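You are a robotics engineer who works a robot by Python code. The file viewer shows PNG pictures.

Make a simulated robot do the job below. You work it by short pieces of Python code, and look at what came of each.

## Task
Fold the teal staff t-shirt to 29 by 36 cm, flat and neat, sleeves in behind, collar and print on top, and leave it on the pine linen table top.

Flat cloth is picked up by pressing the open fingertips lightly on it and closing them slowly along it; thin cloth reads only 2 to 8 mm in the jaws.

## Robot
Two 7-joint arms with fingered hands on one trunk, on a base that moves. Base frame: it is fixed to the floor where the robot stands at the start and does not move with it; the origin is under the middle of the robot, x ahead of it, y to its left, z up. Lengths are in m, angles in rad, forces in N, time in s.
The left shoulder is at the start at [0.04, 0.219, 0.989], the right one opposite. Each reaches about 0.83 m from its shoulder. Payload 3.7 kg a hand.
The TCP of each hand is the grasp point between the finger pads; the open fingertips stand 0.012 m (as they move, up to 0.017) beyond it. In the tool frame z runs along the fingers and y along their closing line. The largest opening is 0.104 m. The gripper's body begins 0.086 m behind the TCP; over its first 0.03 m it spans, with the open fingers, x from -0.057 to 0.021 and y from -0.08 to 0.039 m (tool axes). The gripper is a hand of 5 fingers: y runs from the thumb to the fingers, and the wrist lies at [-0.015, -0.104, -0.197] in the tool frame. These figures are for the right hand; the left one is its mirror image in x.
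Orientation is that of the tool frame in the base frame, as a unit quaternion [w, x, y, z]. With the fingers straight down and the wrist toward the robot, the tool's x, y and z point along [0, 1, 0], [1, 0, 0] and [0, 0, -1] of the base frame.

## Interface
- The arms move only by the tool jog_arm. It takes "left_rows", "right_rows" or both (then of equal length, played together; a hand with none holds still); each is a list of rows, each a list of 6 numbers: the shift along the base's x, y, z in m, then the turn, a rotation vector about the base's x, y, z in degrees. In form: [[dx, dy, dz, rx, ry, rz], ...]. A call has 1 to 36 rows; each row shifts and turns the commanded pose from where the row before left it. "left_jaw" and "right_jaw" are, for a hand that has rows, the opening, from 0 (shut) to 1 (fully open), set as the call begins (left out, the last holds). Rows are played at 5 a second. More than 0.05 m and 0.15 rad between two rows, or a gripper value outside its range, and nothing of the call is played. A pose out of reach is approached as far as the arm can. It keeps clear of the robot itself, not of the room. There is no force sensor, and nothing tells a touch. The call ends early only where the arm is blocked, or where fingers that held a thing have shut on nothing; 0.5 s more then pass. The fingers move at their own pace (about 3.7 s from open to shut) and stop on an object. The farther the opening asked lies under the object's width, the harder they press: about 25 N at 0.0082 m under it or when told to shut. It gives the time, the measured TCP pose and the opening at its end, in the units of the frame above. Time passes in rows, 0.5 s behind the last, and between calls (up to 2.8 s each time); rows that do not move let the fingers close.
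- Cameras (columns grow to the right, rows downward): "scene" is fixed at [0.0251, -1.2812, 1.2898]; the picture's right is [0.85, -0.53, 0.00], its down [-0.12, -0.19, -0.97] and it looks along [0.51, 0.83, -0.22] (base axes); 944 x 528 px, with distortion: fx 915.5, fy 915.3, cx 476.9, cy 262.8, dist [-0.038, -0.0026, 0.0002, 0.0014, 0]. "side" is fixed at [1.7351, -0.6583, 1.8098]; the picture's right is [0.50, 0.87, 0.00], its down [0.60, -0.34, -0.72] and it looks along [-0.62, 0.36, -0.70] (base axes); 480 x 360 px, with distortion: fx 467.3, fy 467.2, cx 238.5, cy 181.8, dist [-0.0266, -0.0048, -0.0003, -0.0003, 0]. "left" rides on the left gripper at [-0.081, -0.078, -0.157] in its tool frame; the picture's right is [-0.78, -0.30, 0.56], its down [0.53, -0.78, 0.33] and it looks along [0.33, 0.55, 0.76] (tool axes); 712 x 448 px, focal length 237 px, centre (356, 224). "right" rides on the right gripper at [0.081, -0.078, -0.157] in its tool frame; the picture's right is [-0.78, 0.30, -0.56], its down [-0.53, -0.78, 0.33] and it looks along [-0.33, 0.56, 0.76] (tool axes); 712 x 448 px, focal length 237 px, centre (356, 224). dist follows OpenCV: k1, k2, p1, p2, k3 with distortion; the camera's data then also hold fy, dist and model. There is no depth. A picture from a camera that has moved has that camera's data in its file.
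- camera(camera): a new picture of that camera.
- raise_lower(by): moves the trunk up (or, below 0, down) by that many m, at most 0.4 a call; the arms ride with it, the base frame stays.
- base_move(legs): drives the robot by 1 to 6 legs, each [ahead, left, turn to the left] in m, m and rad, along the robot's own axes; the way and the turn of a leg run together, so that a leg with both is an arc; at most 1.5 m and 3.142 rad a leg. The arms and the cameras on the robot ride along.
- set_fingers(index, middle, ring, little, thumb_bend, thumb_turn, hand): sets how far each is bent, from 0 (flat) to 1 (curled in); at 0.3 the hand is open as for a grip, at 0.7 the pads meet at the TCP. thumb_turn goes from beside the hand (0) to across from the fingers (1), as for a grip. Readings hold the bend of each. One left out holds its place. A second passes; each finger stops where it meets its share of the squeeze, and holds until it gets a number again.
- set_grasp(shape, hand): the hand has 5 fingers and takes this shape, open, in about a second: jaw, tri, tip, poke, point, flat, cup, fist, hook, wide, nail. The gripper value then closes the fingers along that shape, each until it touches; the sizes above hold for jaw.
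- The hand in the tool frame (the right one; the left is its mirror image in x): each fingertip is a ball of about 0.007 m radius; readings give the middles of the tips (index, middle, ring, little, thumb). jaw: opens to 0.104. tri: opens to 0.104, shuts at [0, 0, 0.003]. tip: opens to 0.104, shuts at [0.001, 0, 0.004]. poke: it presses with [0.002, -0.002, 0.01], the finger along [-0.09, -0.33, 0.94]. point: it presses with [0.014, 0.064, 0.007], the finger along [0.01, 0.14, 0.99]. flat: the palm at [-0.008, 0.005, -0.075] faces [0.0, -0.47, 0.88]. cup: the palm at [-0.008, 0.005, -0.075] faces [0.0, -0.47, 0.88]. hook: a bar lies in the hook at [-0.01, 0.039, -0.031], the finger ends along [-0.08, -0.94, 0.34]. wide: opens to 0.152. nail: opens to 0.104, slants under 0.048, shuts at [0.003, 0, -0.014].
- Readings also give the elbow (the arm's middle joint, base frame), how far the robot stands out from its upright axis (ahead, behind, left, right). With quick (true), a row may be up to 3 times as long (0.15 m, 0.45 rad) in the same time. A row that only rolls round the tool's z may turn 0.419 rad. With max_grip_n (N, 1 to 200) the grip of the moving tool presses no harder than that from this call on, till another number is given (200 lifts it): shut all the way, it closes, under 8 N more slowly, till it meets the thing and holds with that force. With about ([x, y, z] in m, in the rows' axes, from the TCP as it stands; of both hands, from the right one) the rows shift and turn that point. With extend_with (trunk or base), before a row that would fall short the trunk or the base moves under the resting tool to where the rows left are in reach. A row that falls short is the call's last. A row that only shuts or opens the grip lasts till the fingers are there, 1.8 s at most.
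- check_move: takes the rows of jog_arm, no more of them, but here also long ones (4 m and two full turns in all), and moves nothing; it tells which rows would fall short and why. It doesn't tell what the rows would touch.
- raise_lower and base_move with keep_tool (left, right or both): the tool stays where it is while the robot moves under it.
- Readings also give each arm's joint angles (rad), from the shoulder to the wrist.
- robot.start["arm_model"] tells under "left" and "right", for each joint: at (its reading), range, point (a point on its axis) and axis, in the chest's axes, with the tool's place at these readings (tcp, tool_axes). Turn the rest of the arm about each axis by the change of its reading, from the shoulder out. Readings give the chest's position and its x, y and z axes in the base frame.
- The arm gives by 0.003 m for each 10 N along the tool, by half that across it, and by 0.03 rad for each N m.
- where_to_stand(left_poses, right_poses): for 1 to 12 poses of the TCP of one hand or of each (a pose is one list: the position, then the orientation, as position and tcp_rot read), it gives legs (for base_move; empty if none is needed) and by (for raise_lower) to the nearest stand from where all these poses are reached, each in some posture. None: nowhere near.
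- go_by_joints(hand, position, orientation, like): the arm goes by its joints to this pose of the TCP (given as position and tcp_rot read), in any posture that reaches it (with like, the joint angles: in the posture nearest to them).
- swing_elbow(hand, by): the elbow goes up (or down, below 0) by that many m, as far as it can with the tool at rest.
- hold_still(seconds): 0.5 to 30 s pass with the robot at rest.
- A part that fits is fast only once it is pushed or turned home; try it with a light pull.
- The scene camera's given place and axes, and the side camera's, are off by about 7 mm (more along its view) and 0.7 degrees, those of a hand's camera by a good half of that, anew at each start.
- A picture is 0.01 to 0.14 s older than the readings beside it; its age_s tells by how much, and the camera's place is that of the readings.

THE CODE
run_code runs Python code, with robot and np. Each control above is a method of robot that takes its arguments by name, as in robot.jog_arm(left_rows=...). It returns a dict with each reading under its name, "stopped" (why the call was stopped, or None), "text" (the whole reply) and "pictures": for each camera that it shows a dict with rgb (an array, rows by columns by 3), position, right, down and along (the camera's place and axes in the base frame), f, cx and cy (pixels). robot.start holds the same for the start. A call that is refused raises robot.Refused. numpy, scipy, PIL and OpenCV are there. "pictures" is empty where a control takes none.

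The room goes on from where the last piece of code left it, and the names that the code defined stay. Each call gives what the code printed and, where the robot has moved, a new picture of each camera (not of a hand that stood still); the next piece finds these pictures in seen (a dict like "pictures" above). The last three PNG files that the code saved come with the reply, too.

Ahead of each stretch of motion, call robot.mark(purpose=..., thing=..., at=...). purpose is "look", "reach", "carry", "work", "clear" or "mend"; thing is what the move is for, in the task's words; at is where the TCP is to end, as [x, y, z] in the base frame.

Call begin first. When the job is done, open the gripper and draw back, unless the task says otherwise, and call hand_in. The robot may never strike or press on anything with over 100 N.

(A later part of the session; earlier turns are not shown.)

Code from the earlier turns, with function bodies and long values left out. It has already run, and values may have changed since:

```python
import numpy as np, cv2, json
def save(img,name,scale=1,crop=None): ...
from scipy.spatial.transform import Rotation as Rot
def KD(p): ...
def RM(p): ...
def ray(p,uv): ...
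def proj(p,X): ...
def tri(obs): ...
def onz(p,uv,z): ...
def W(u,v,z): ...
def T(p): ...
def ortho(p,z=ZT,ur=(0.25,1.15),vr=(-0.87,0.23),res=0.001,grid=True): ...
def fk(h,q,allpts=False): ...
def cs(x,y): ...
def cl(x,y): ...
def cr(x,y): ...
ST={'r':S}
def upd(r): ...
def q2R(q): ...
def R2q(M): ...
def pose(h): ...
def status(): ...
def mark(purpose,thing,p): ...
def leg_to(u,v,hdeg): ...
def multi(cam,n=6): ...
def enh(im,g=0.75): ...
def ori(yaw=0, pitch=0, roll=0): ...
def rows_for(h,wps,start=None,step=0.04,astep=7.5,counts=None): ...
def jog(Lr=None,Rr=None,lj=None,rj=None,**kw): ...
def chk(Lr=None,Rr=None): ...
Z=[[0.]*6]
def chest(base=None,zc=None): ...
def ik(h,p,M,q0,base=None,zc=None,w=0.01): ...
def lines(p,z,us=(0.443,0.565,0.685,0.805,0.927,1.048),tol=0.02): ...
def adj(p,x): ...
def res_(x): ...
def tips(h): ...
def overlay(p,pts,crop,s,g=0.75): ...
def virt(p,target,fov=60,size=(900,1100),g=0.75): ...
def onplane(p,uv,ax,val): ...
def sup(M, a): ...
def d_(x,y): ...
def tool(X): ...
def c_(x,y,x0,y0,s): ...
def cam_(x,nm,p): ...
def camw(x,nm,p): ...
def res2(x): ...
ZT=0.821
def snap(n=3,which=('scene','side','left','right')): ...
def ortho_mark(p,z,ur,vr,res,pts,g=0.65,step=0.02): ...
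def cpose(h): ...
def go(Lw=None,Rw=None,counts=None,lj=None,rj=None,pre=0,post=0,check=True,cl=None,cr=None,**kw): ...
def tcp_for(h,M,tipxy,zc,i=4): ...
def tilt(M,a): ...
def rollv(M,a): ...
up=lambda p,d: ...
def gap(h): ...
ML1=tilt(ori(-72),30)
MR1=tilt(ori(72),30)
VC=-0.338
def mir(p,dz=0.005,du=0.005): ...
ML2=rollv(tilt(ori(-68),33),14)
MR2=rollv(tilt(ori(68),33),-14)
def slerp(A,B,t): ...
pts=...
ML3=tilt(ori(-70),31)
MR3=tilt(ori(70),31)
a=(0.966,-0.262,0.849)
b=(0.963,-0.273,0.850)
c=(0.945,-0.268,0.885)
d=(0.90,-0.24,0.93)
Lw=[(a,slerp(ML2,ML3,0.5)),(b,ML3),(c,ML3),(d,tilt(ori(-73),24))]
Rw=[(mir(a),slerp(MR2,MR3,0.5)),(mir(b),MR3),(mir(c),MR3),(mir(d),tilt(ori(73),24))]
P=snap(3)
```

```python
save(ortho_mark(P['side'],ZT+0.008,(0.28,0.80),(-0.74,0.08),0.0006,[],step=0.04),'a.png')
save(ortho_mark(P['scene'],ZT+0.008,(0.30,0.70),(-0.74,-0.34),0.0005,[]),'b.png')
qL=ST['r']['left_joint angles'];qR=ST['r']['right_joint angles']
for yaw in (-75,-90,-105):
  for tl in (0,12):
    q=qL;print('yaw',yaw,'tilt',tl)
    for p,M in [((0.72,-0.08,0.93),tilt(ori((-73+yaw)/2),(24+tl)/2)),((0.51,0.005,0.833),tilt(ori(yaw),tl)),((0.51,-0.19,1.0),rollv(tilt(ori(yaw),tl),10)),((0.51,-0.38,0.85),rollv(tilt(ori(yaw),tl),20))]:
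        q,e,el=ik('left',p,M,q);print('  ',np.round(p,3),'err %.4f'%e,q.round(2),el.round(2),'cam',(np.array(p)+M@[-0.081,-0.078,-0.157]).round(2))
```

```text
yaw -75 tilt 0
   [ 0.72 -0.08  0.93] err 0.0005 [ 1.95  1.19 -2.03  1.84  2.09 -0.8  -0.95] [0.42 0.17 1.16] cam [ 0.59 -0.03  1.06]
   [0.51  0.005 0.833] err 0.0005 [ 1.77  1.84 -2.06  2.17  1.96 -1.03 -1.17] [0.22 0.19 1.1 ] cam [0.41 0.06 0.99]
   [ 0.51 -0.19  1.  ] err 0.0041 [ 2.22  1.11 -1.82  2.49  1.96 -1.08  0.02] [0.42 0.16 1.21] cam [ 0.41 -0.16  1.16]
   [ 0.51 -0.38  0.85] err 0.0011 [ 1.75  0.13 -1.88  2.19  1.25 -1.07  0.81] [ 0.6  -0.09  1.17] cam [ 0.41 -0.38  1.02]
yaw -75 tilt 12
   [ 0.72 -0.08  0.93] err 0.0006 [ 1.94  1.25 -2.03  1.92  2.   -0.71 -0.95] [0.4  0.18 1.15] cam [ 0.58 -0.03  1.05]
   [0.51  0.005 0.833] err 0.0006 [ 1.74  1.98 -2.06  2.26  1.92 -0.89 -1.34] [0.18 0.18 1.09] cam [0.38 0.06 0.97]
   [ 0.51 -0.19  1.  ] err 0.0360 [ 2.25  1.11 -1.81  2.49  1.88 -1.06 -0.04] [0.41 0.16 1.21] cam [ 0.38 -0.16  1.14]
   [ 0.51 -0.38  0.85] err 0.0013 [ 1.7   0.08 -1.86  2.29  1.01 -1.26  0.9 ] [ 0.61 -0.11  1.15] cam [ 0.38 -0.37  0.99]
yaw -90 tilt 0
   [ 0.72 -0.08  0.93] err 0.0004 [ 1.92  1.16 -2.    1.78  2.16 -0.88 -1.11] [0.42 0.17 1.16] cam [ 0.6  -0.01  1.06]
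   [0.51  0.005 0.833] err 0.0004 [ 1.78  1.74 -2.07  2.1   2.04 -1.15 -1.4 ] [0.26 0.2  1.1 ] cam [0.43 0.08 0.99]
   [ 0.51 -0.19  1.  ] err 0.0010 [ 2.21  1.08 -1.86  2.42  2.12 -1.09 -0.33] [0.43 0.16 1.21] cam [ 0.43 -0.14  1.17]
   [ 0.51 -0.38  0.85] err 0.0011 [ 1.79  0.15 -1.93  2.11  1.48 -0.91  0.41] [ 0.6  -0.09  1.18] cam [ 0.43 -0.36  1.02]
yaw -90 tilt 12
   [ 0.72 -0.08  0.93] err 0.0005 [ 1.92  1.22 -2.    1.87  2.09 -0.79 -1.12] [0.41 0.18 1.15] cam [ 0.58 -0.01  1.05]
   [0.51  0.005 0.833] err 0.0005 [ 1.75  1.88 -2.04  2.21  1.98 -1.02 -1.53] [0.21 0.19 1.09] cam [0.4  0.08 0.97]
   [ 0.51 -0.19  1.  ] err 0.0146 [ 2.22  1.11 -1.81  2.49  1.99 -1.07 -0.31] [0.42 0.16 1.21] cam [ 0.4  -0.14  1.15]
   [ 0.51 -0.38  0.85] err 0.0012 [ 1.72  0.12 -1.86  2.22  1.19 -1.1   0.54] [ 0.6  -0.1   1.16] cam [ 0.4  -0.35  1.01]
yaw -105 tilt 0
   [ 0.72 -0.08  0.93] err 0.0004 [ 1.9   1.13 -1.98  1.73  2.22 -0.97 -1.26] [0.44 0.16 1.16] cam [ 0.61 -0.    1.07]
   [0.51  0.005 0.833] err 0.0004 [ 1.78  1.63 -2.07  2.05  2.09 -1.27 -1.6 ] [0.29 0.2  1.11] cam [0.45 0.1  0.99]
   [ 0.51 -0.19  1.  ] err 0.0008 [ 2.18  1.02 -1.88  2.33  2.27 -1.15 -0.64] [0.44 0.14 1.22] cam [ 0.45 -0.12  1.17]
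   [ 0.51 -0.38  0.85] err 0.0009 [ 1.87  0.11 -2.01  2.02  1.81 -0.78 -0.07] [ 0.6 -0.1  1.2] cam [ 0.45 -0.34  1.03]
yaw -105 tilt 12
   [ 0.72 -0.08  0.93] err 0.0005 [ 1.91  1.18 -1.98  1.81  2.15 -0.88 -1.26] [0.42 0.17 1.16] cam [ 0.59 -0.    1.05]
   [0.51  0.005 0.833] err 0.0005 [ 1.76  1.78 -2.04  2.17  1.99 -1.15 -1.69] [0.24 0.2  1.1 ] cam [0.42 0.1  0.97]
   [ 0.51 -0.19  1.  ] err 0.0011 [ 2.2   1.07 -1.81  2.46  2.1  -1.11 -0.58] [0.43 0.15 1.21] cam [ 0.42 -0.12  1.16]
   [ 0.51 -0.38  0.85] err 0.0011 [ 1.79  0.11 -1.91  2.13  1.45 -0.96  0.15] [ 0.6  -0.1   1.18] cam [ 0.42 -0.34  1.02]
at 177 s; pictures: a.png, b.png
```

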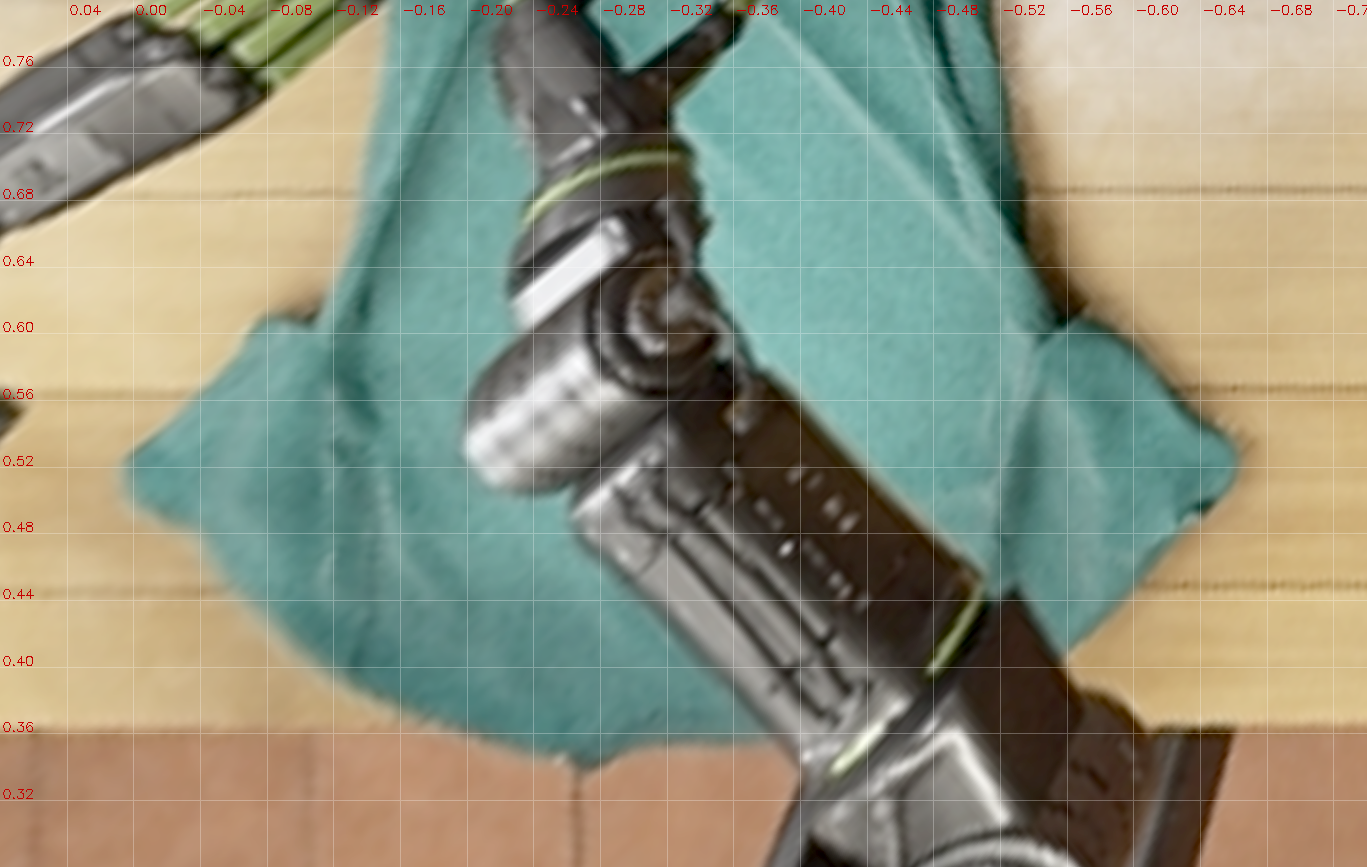

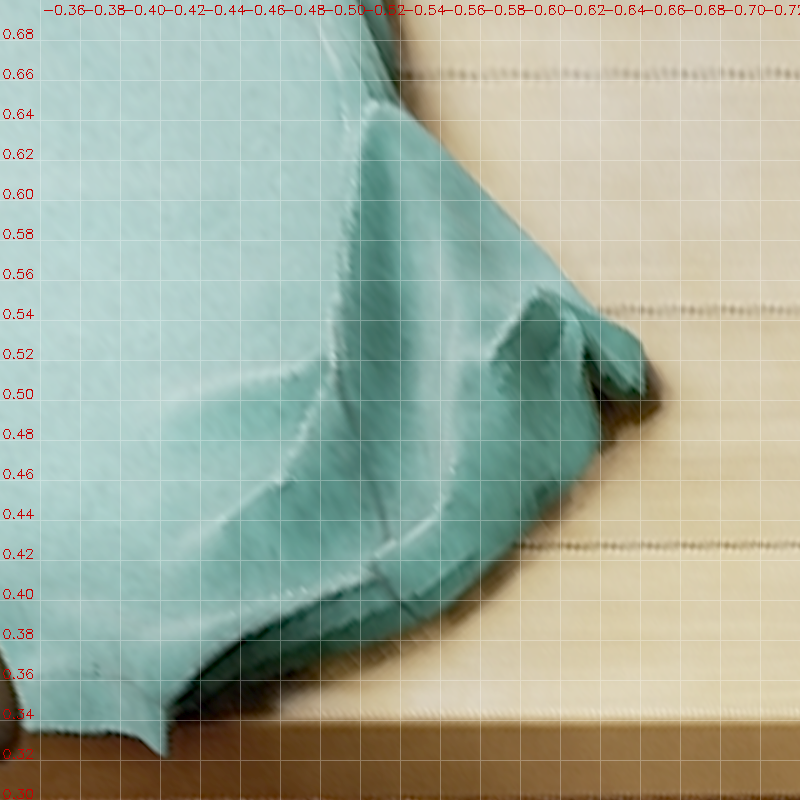

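```python
MLs=ori(-95);MRs=ori(95)
mark('reach','teal staff t-shirt (sleeves)',(0.515,0.0,0.835))
r=go([((0.72,-0.08,0.935),tilt(ori(-84),12)),((0.52,0.005,0.915),MLs)],[((0.72,-0.59,0.94),tilt(ori(84),12)),((0.52,-0.665,0.92),MRs)],counts=[6,6],lj=0.42,rj=0.42)
P=snap(3)
save(ortho_mark(P['left'],ZT+0.008,(0.34,0.70),(-0.26,0.08),0.0004,[]),'a.png')
save(ortho_mark(P['right'],ZT+0.008,(0.34,0.70),(-0.75,-0.41),0.0004,[]),'b.png')
save(enh(P['right']['rgb'],0.65),'c.png',3,(130,100,480,400))
```

```text
12 rows: every row is in reach
left [0.519 0.004 0.914] z [ 0.  0. -1.] y [-0.09 -1.   -0.  ] w 0.0428 q [1.946, 1.71, -1.93, 2.096, 2.15, -1.419, -1.311] elb [0.26 0.2  1.1 ]
right [ 0.521 -0.665  0.919] z [ 0. -0. -1.] y [-0.09  1.   -0.  ] w 0.0427 q [1.237, 1.703, -1.274, 2.126, 2.213, -1.323, -1.323] elb [ 0.27 -0.87  1.13]
t 180.4 base [ 0.2484 -0.334 ] 0.2 chest [ 0.2481 -0.3364  1.1174] [-0.355, 0.116]
at 180 s; pictures: scene, right, left, side, a.png, b.png, c.png
```

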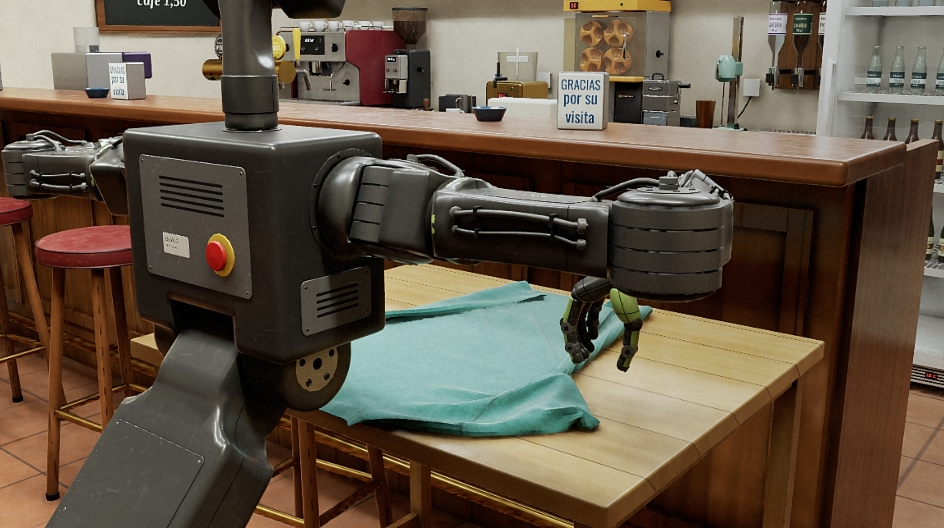

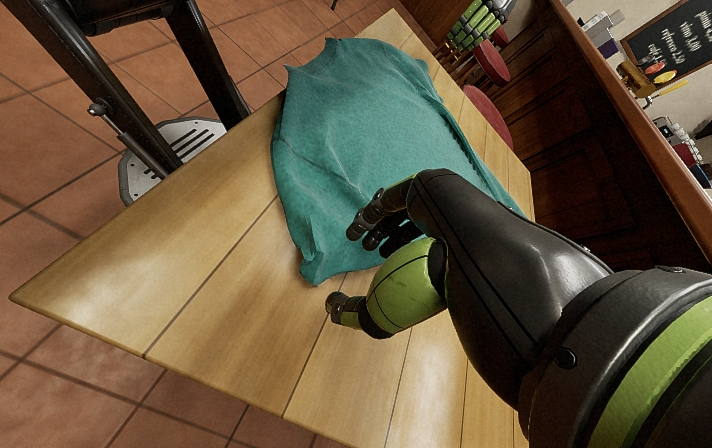

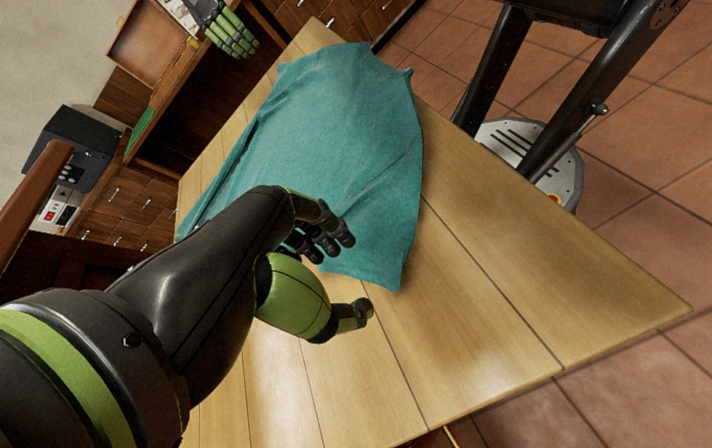

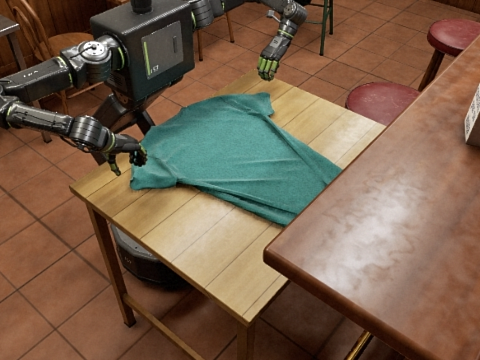

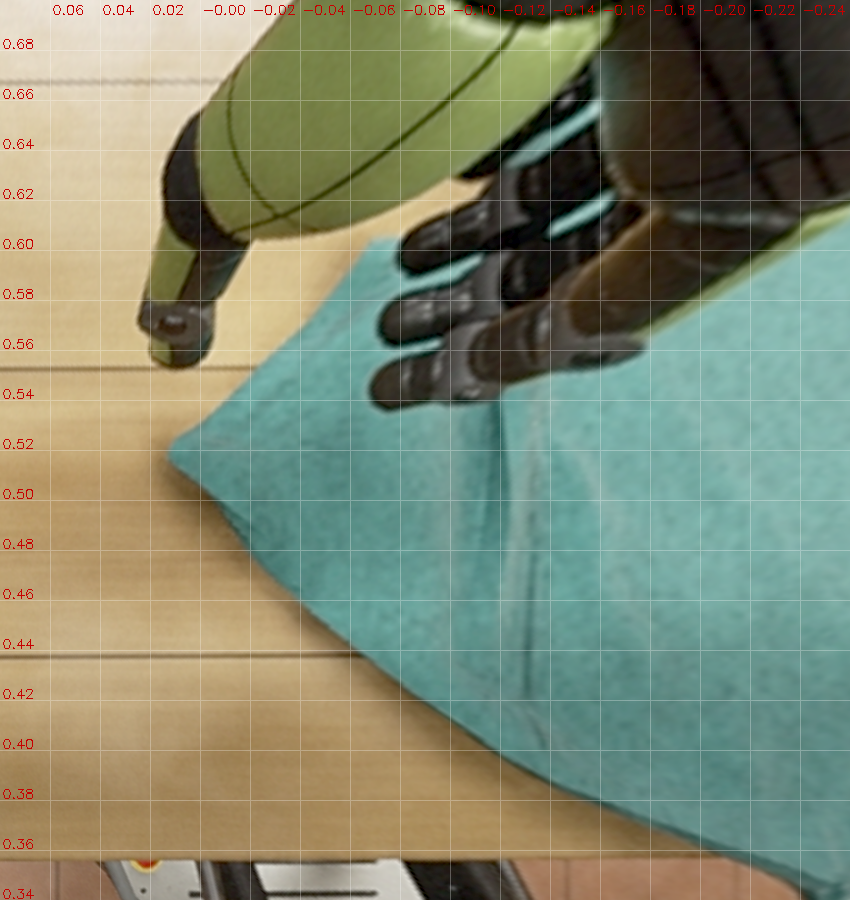

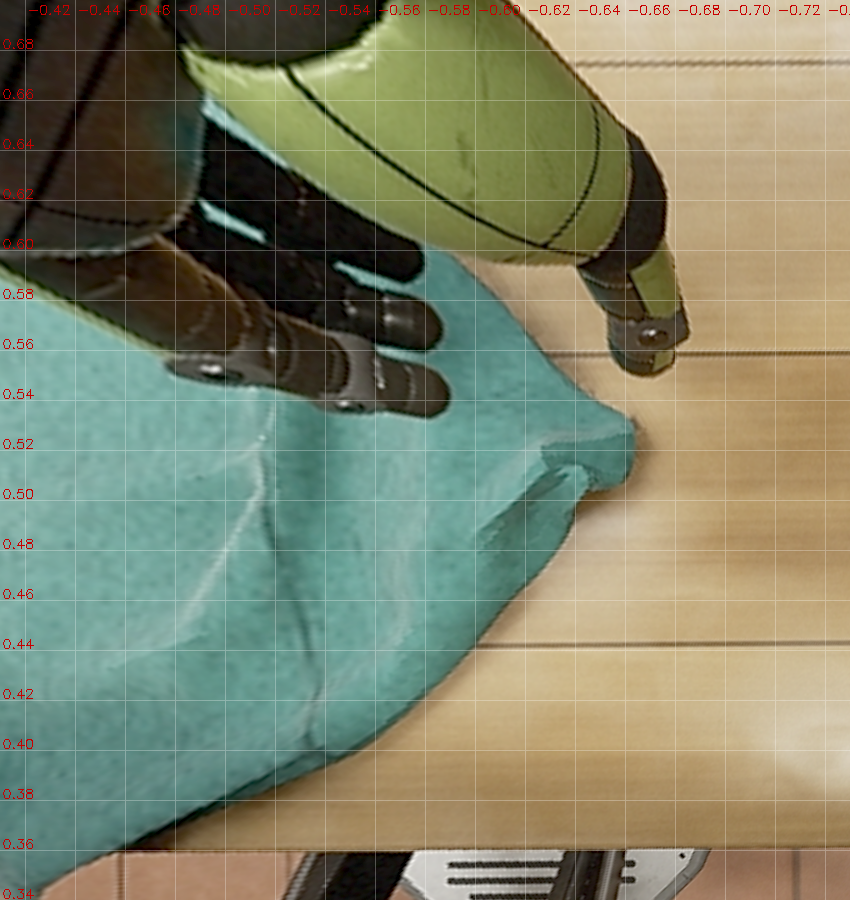

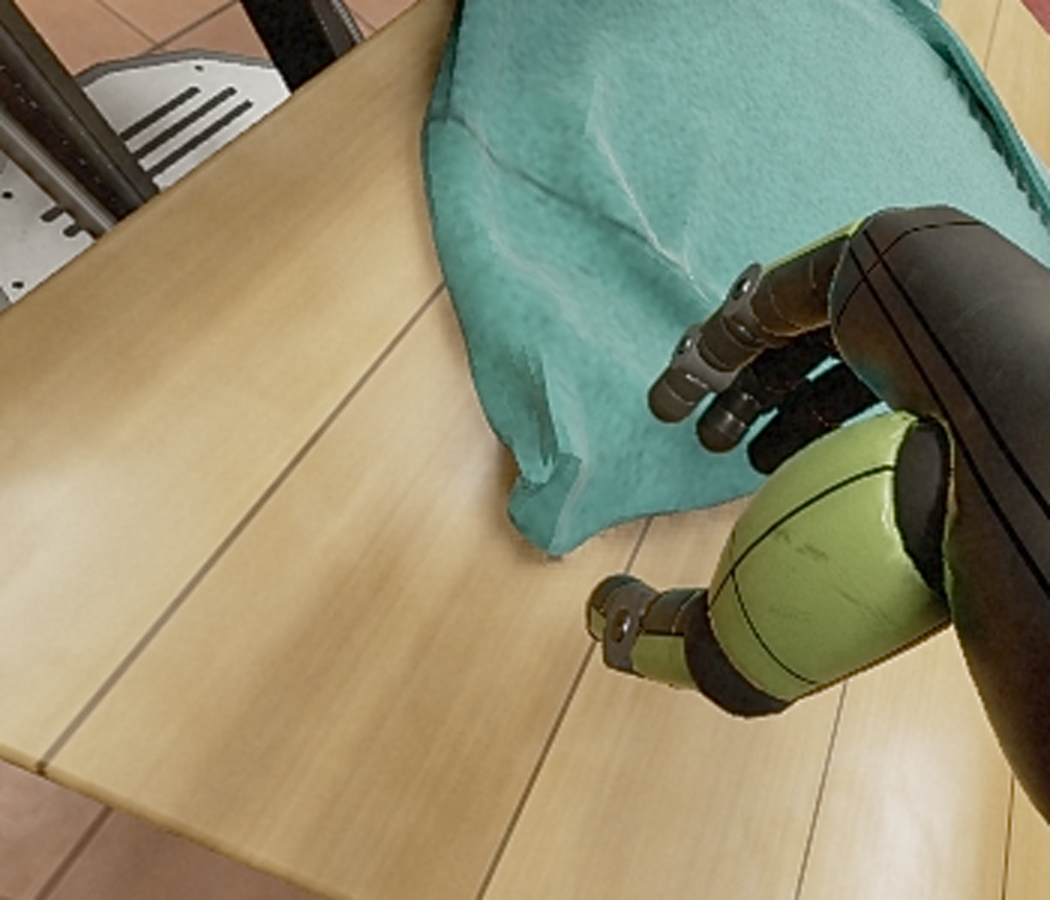

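```python
pL=np.array([0.519,-0.002,0.832]);pR=np.array([0.528,-0.649,0.837])
mark('reach','teal staff t-shirt (sleeves)',pL)
r=go([(up(pL,0.025),MLs),(up(pL,0.006),MLs),(pL,MLs)],[(up(pR,0.025),MRs),(up(pR,0.006),MRs),(pR,MRs)],counts=[2,1,2])
print(pose('left')[0].round(4),pose('right')[0].round(4))
if r is not None and not r.get('stopped'):
    mark('work','teal staff t-shirt (pinch the cuffs)',pL)
    r=jog(Z*2,Z*2,lj=0,rj=0);status();print(gap('left'),gap('right'))
P=snap(3)
save(enh(P['left']['rgb'],0.65),'b.png',3,(250,100,550,360));save(enh(P['right']['rgb'],0.65),'c.png',3,(180,100,480,360))
```

```text
5 rows: every row is in reach
left [ 0.518 -0.003  0.832] z [ 0.01  0.   -1.  ] y [-0.09 -1.   -0.  ] w 0.0436 q [1.869, 1.667, -2.159, 2.073, 2.061, -1.171, -1.449] elb [0.28 0.2  1.1 ]
right [ 0.528 -0.649  0.836] z [ 0.  0. -1.] y [-0.09  1.    0.  ] w 0.0427 q [1.096, 1.611, -1.41, 2.1, 2.094, -1.091, -1.401] elb [ 0.3  -0.87  1.12]
t 181.9 base [ 0.2484 -0.334 ] 0.2 chest [ 0.2478 -0.3364  1.1166] [-0.355, 0.116]
[ 0.5181 -0.003   0.8318] [ 0.5282 -0.6487  0.8363]
left [ 0.518 -0.003  0.832] z [ 0.  0. -1.] y [-0.09 -1.   -0.  ] w 0.0 q [1.869, 1.667, -2.159, 2.075, 2.059, -1.171, -1.445] elb [0.28 0.2  1.1 ]
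right [ 0.528 -0.649  0.836] z [ 0.  0. -1.] y [-0.09  1.    0.  ] w 0.0 q [1.098, 1.613, -1.408, 2.101, 2.093, -1.093, -1.4] elb [ 0.3  -0.87  1.12]
t 184.8 base [ 0.2484 -0.334 ] 0.2 chest [ 0.2477 -0.3364  1.1166] [-0.355, 0.116]
(0.015, 0.0137) (0.013, 0.0154)
at 185 s; pictures: scene, right, left, side, b.png, c.png
```

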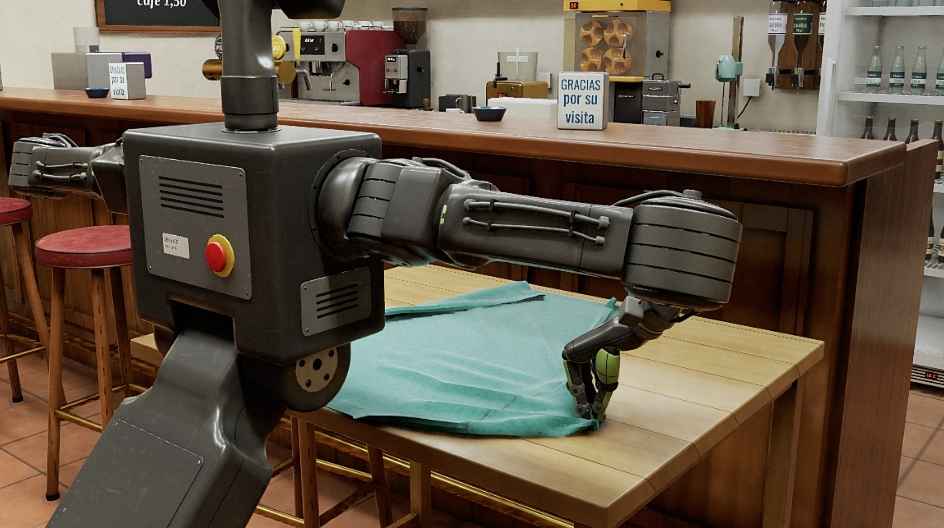

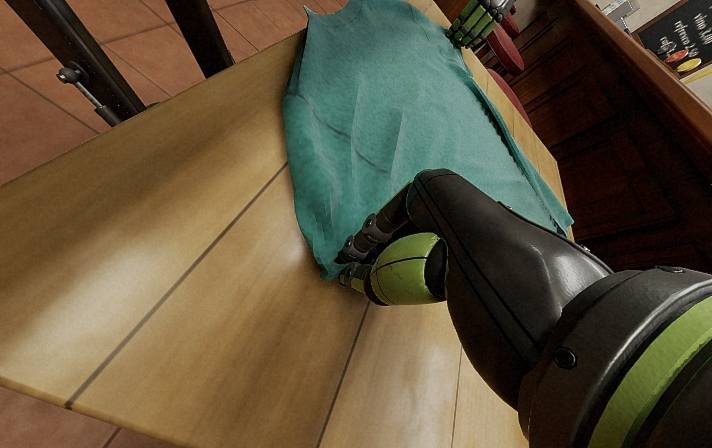

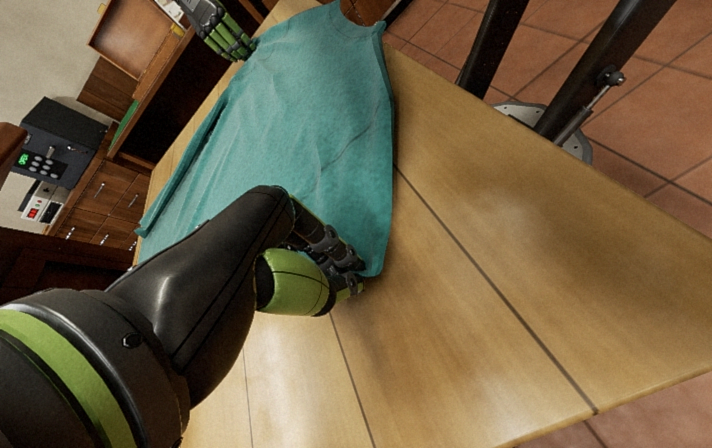

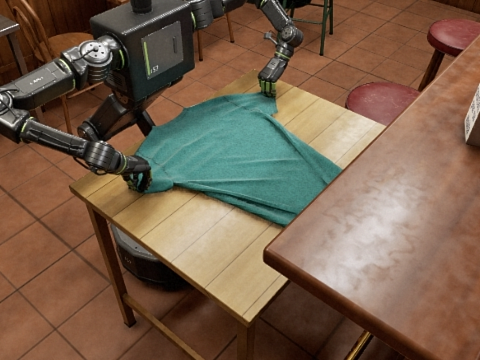

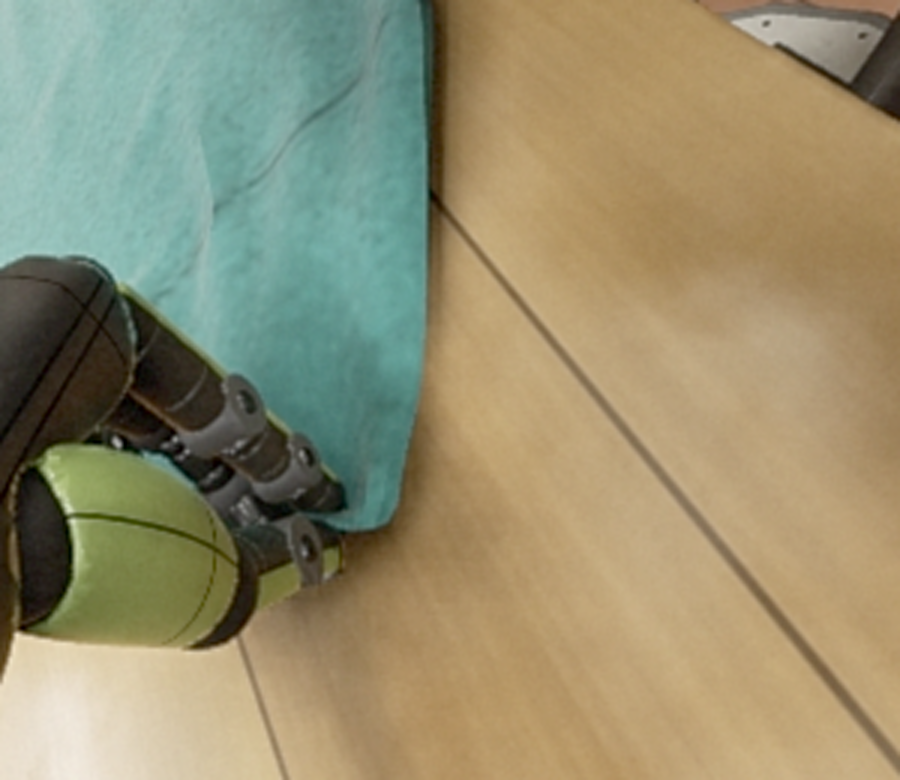

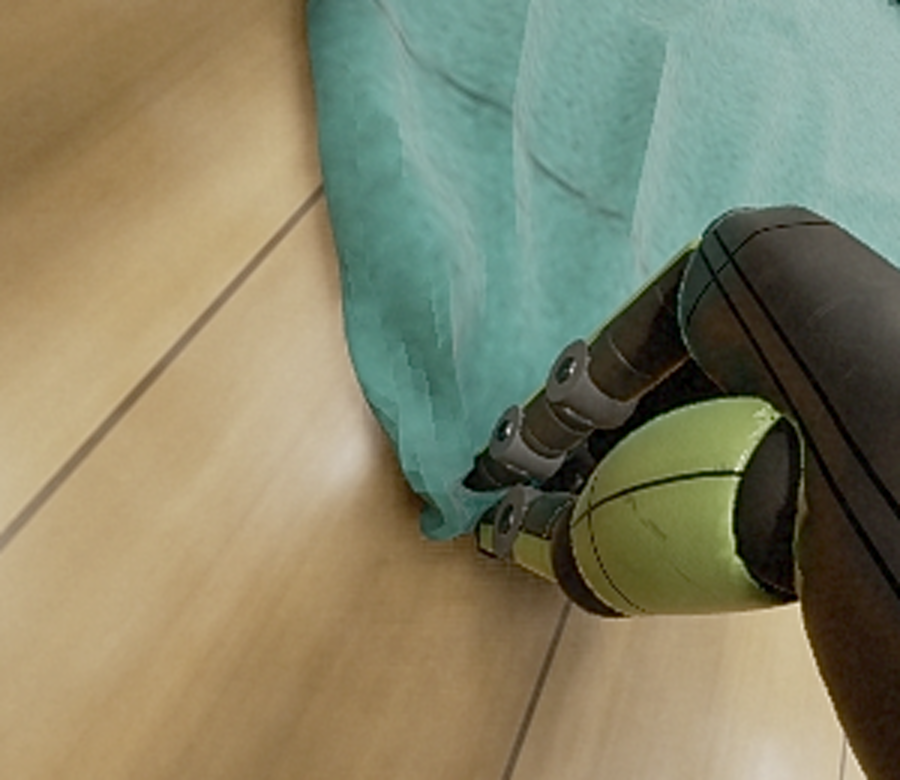

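```python
MRe=rollv(ori(95),-20)
arc=[(-0.636,0.873),(-0.603,0.922),(-0.553,0.955),(-0.493,0.966),(-0.433,0.954),(-0.383,0.92),(-0.348,0.878)]
Rw=[((0.528,v,z),slerp(MRs,MRe,(i+1)/7)) for i,(v,z) in enumerate(arc)]
mark('work','teal staff t-shirt (fold the right sleeve in)',(0.528,-0.338,0.858))
r=go(None,Rw,counts=[2]*7)
print(gap('left'),gap('right'))
P=snap(3)
save(ortho_mark(P['side'],ZT+0.010,(0.28,0.98),(-0.64,0.08),0.0007,[],step=0.04),'a.png')
save(ortho_mark(P['right'],ZT+0.010,(0.30,0.80),(-0.62,-0.22),0.0005,[]),'b.png')
save(enh(P['scene']['rgb'],0.75),'c.png',3,(300,240,700,460))
```

```text
14 rows: every row is in reach
left [ 0.518 -0.003  0.832] z [ 0.  0. -1.] y [-0.09 -1.   -0.  ] w 0.0 q [1.883, 1.665, -2.176, 2.075, 2.058, -1.168, -1.445] elb [0.28 0.2  1.1 ]
right [ 0.529 -0.348  0.877] z [ 0.   -0.34 -0.94] y [-0.09  0.94 -0.34] w 0.0 q [1.431, 0.433, -1.515, 2.18, 1.466, -1.342, 0.096] elb [ 0.58 -0.67  1.08]
t 188.2 base [ 0.2484 -0.334 ] 0.2 chest [ 0.2486 -0.3353  1.1186] [-0.355, 0.116]
(0.015, 0.0137) (0.0125, 0.0146)
at 189 s; pictures: scene, right, side, a.png, b.png, c.png
```

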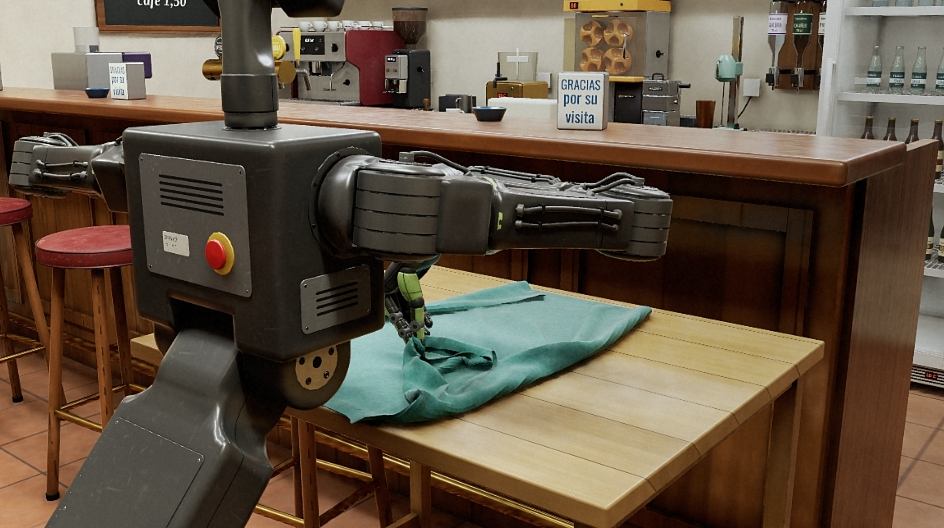

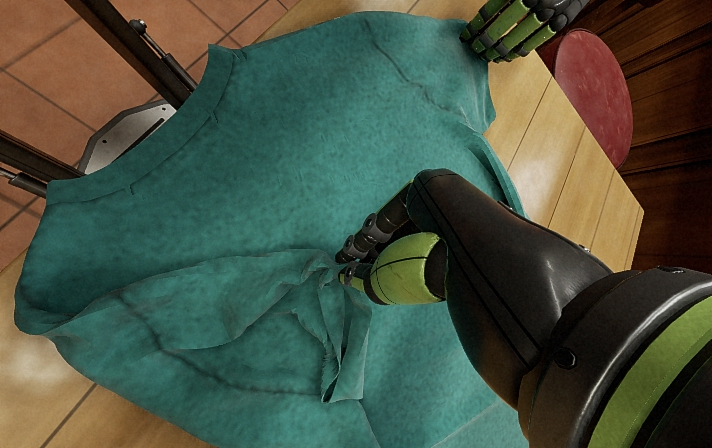

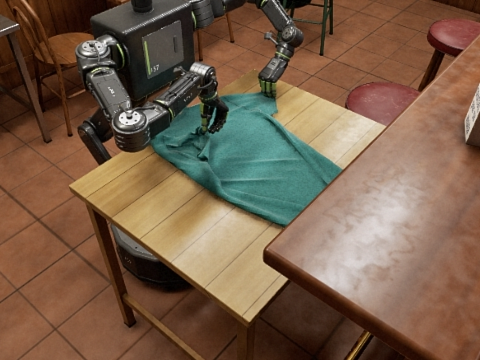

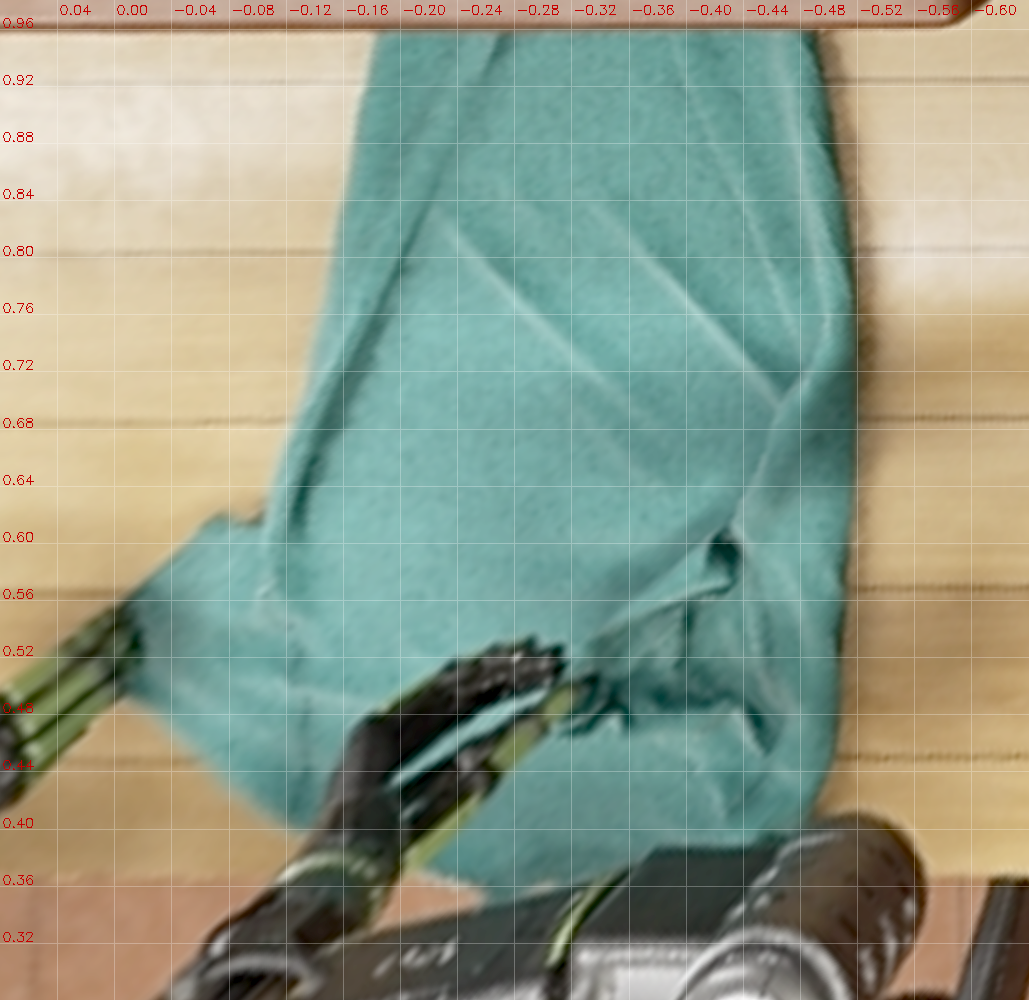

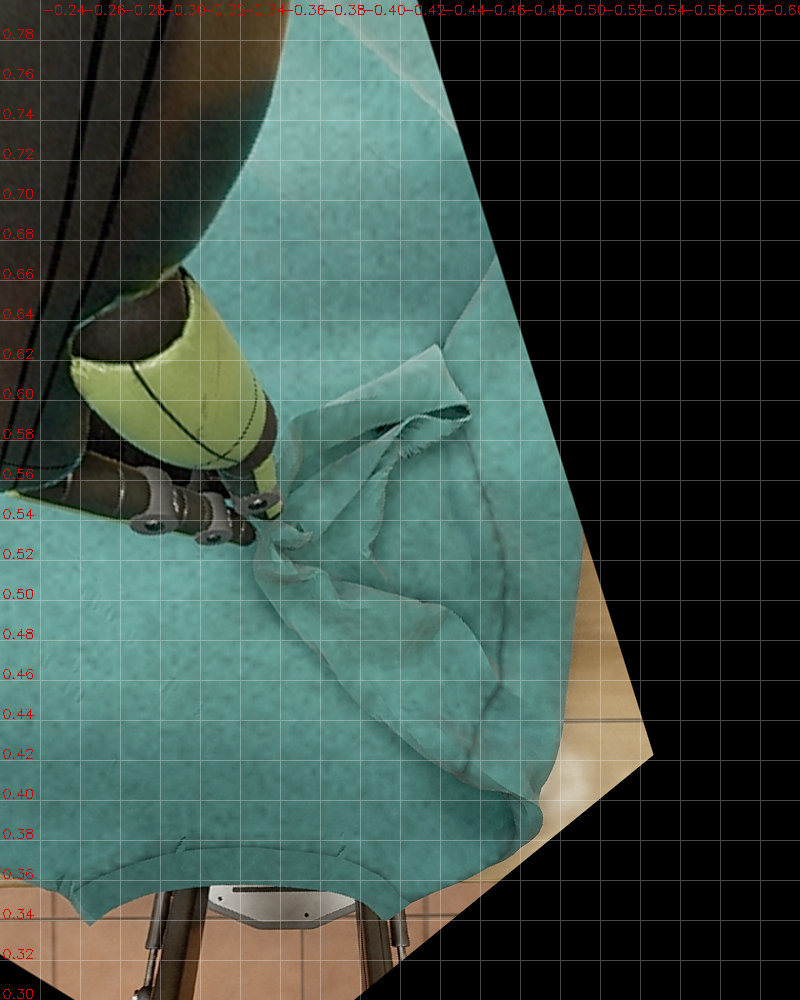

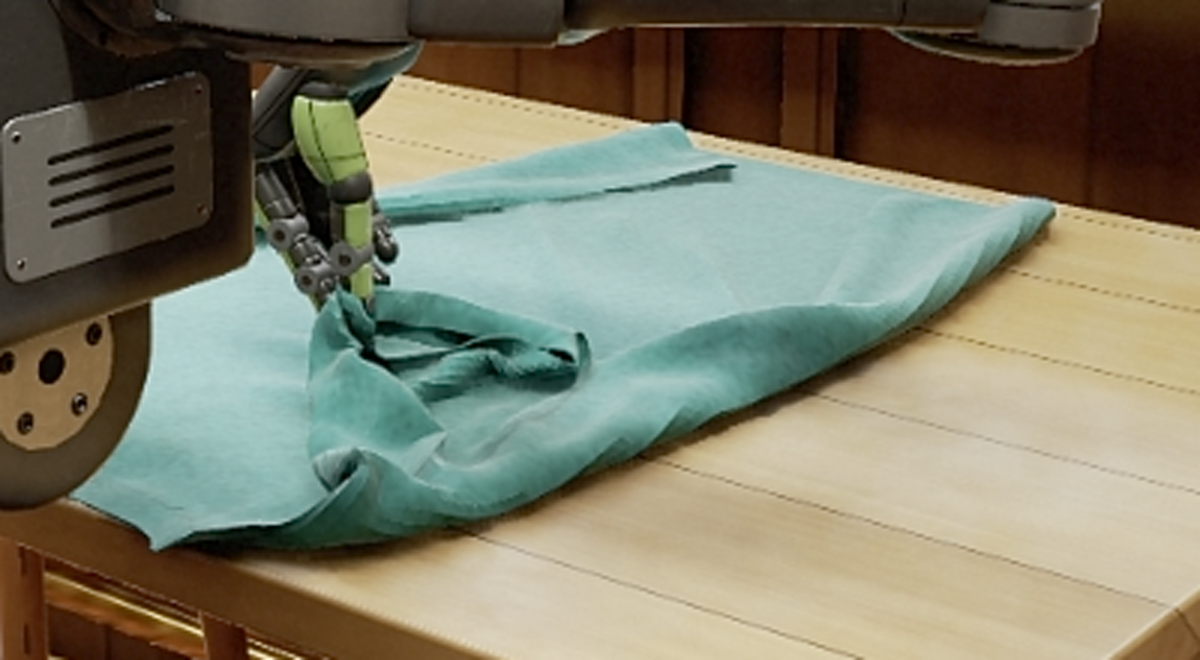

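```python
save(ortho_mark(P['scene'],ZT+0.005,(0.30,1.06),(-0.60,-0.20),0.0008,[]),'a.png')
save(ortho_mark(P['side'],ZT+0.005,(0.30,1.06),(-0.60,-0.20),0.0008,[]),'b.png')
save(enh(P['left']['rgb'],0.65),'c.png',3,(150,0,480,280))
```

```text
at 189 s; pictures: a.png, b.png, c.png
```

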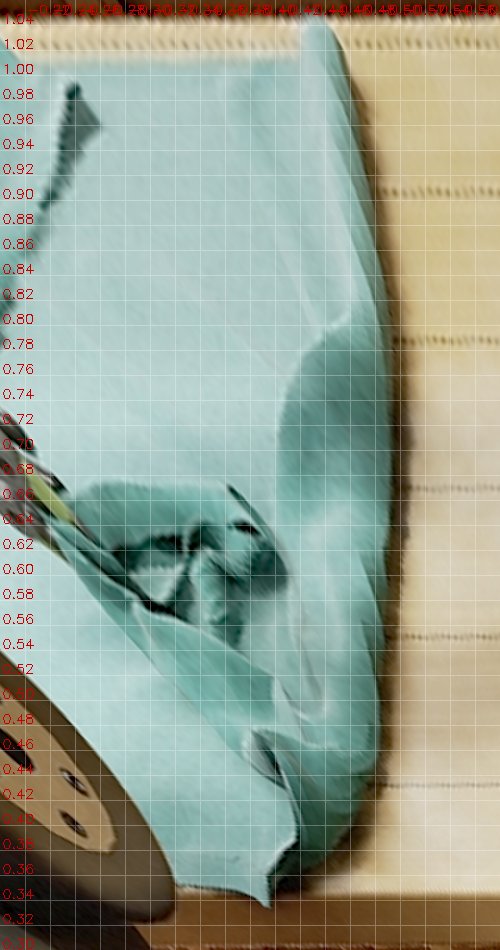

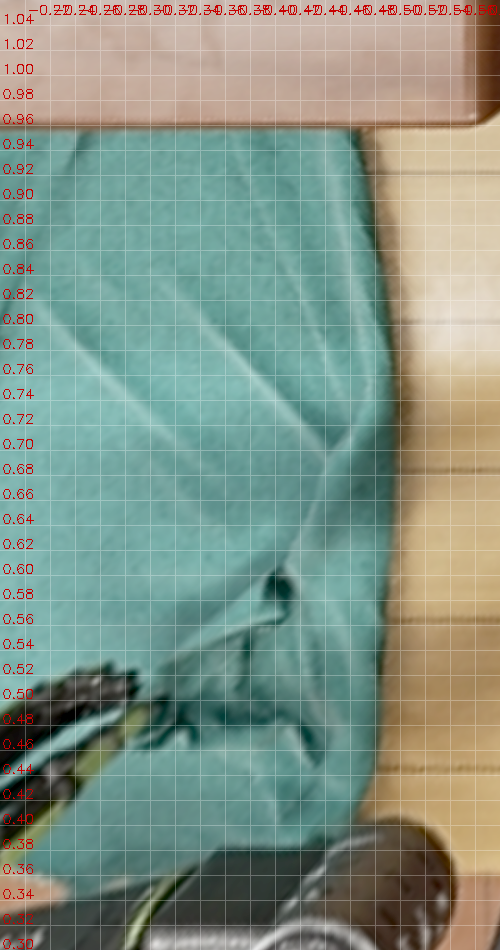

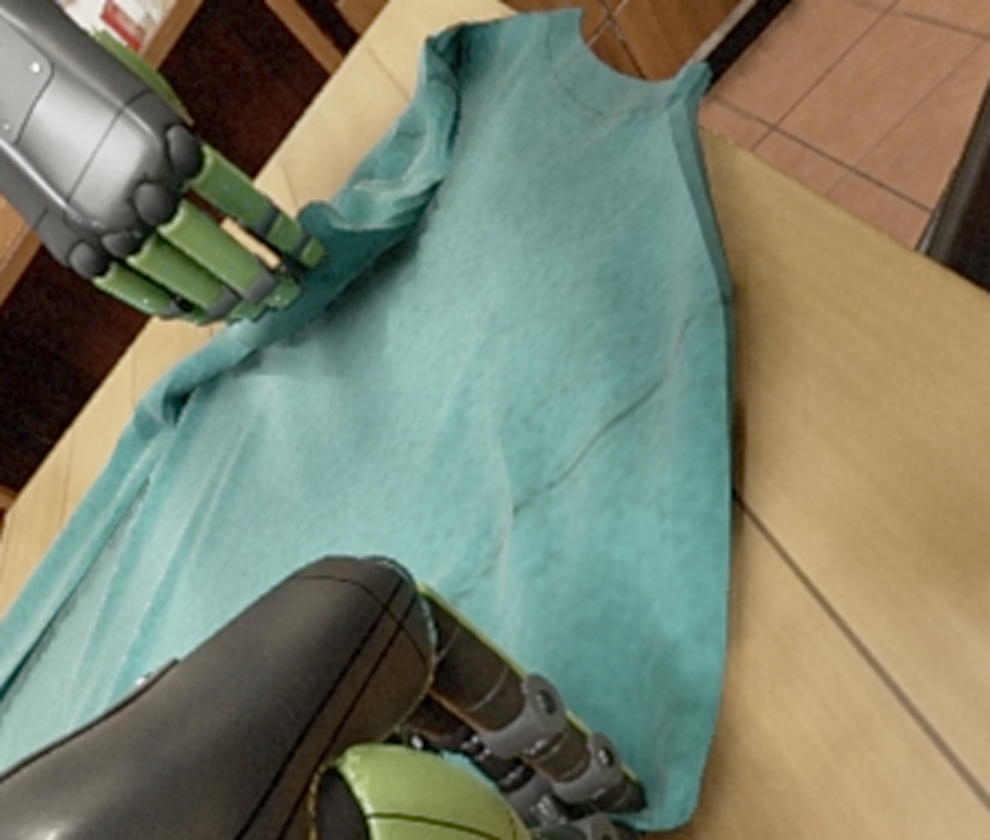

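```python
obsR=[(P['right'],(48,181)),(P['scene'],(300+155/3-.5,240+549/3-.5)),(P['left'],(150+582/3-.5,10/3-.5))]
X,e=tri(obsR);print('neck R',T(X),e)
for i,j in ((0,1),(0,2),(1,2)):
    X,e=tri([obsR[i],obsR[j]]);print(i,j,T(X),e)
X,e=tri([(P['right'],(209,44)),(P['left'],(150+706/3-.5,63/3-.5))]);print('neck L',T(X),e)
tp=tips('left');tr=tips('right')
save(overlay(P['right'],np.vstack([tp,[W(0.356,v,ZT) for v in (-0.2,-0.45,-0.5)],[W(u,0.123,ZT) for u in (0.56,0.68,0.8,1.058)]]),(0,0,712,448),2),'a.png')
save(overlay(P['side'],np.vstack([tp,tr]),(140,60,320,200),6),'b.png')
save(overlay(P['scene'],np.vstack([tr]),(340,260,500,400),6),'c.png')
```

```text
neck R [ 0.3373 -0.4124  0.8238] [0.0019, 0.0015, 0.0025]
0 1 [ 0.3365 -0.4132  0.8258] [0.0004, 0.0004]
0 2 [ 0.3365 -0.4141  0.8218] [0.0017, 0.0017]
1 2 [ 0.3395 -0.4087  0.8232] [0.0006, 0.0006]
neck L [ 0.3352 -0.2612  0.8243] [0.001, 0.001]
at 189 s; pictures: a.png, b.png, c.png
```

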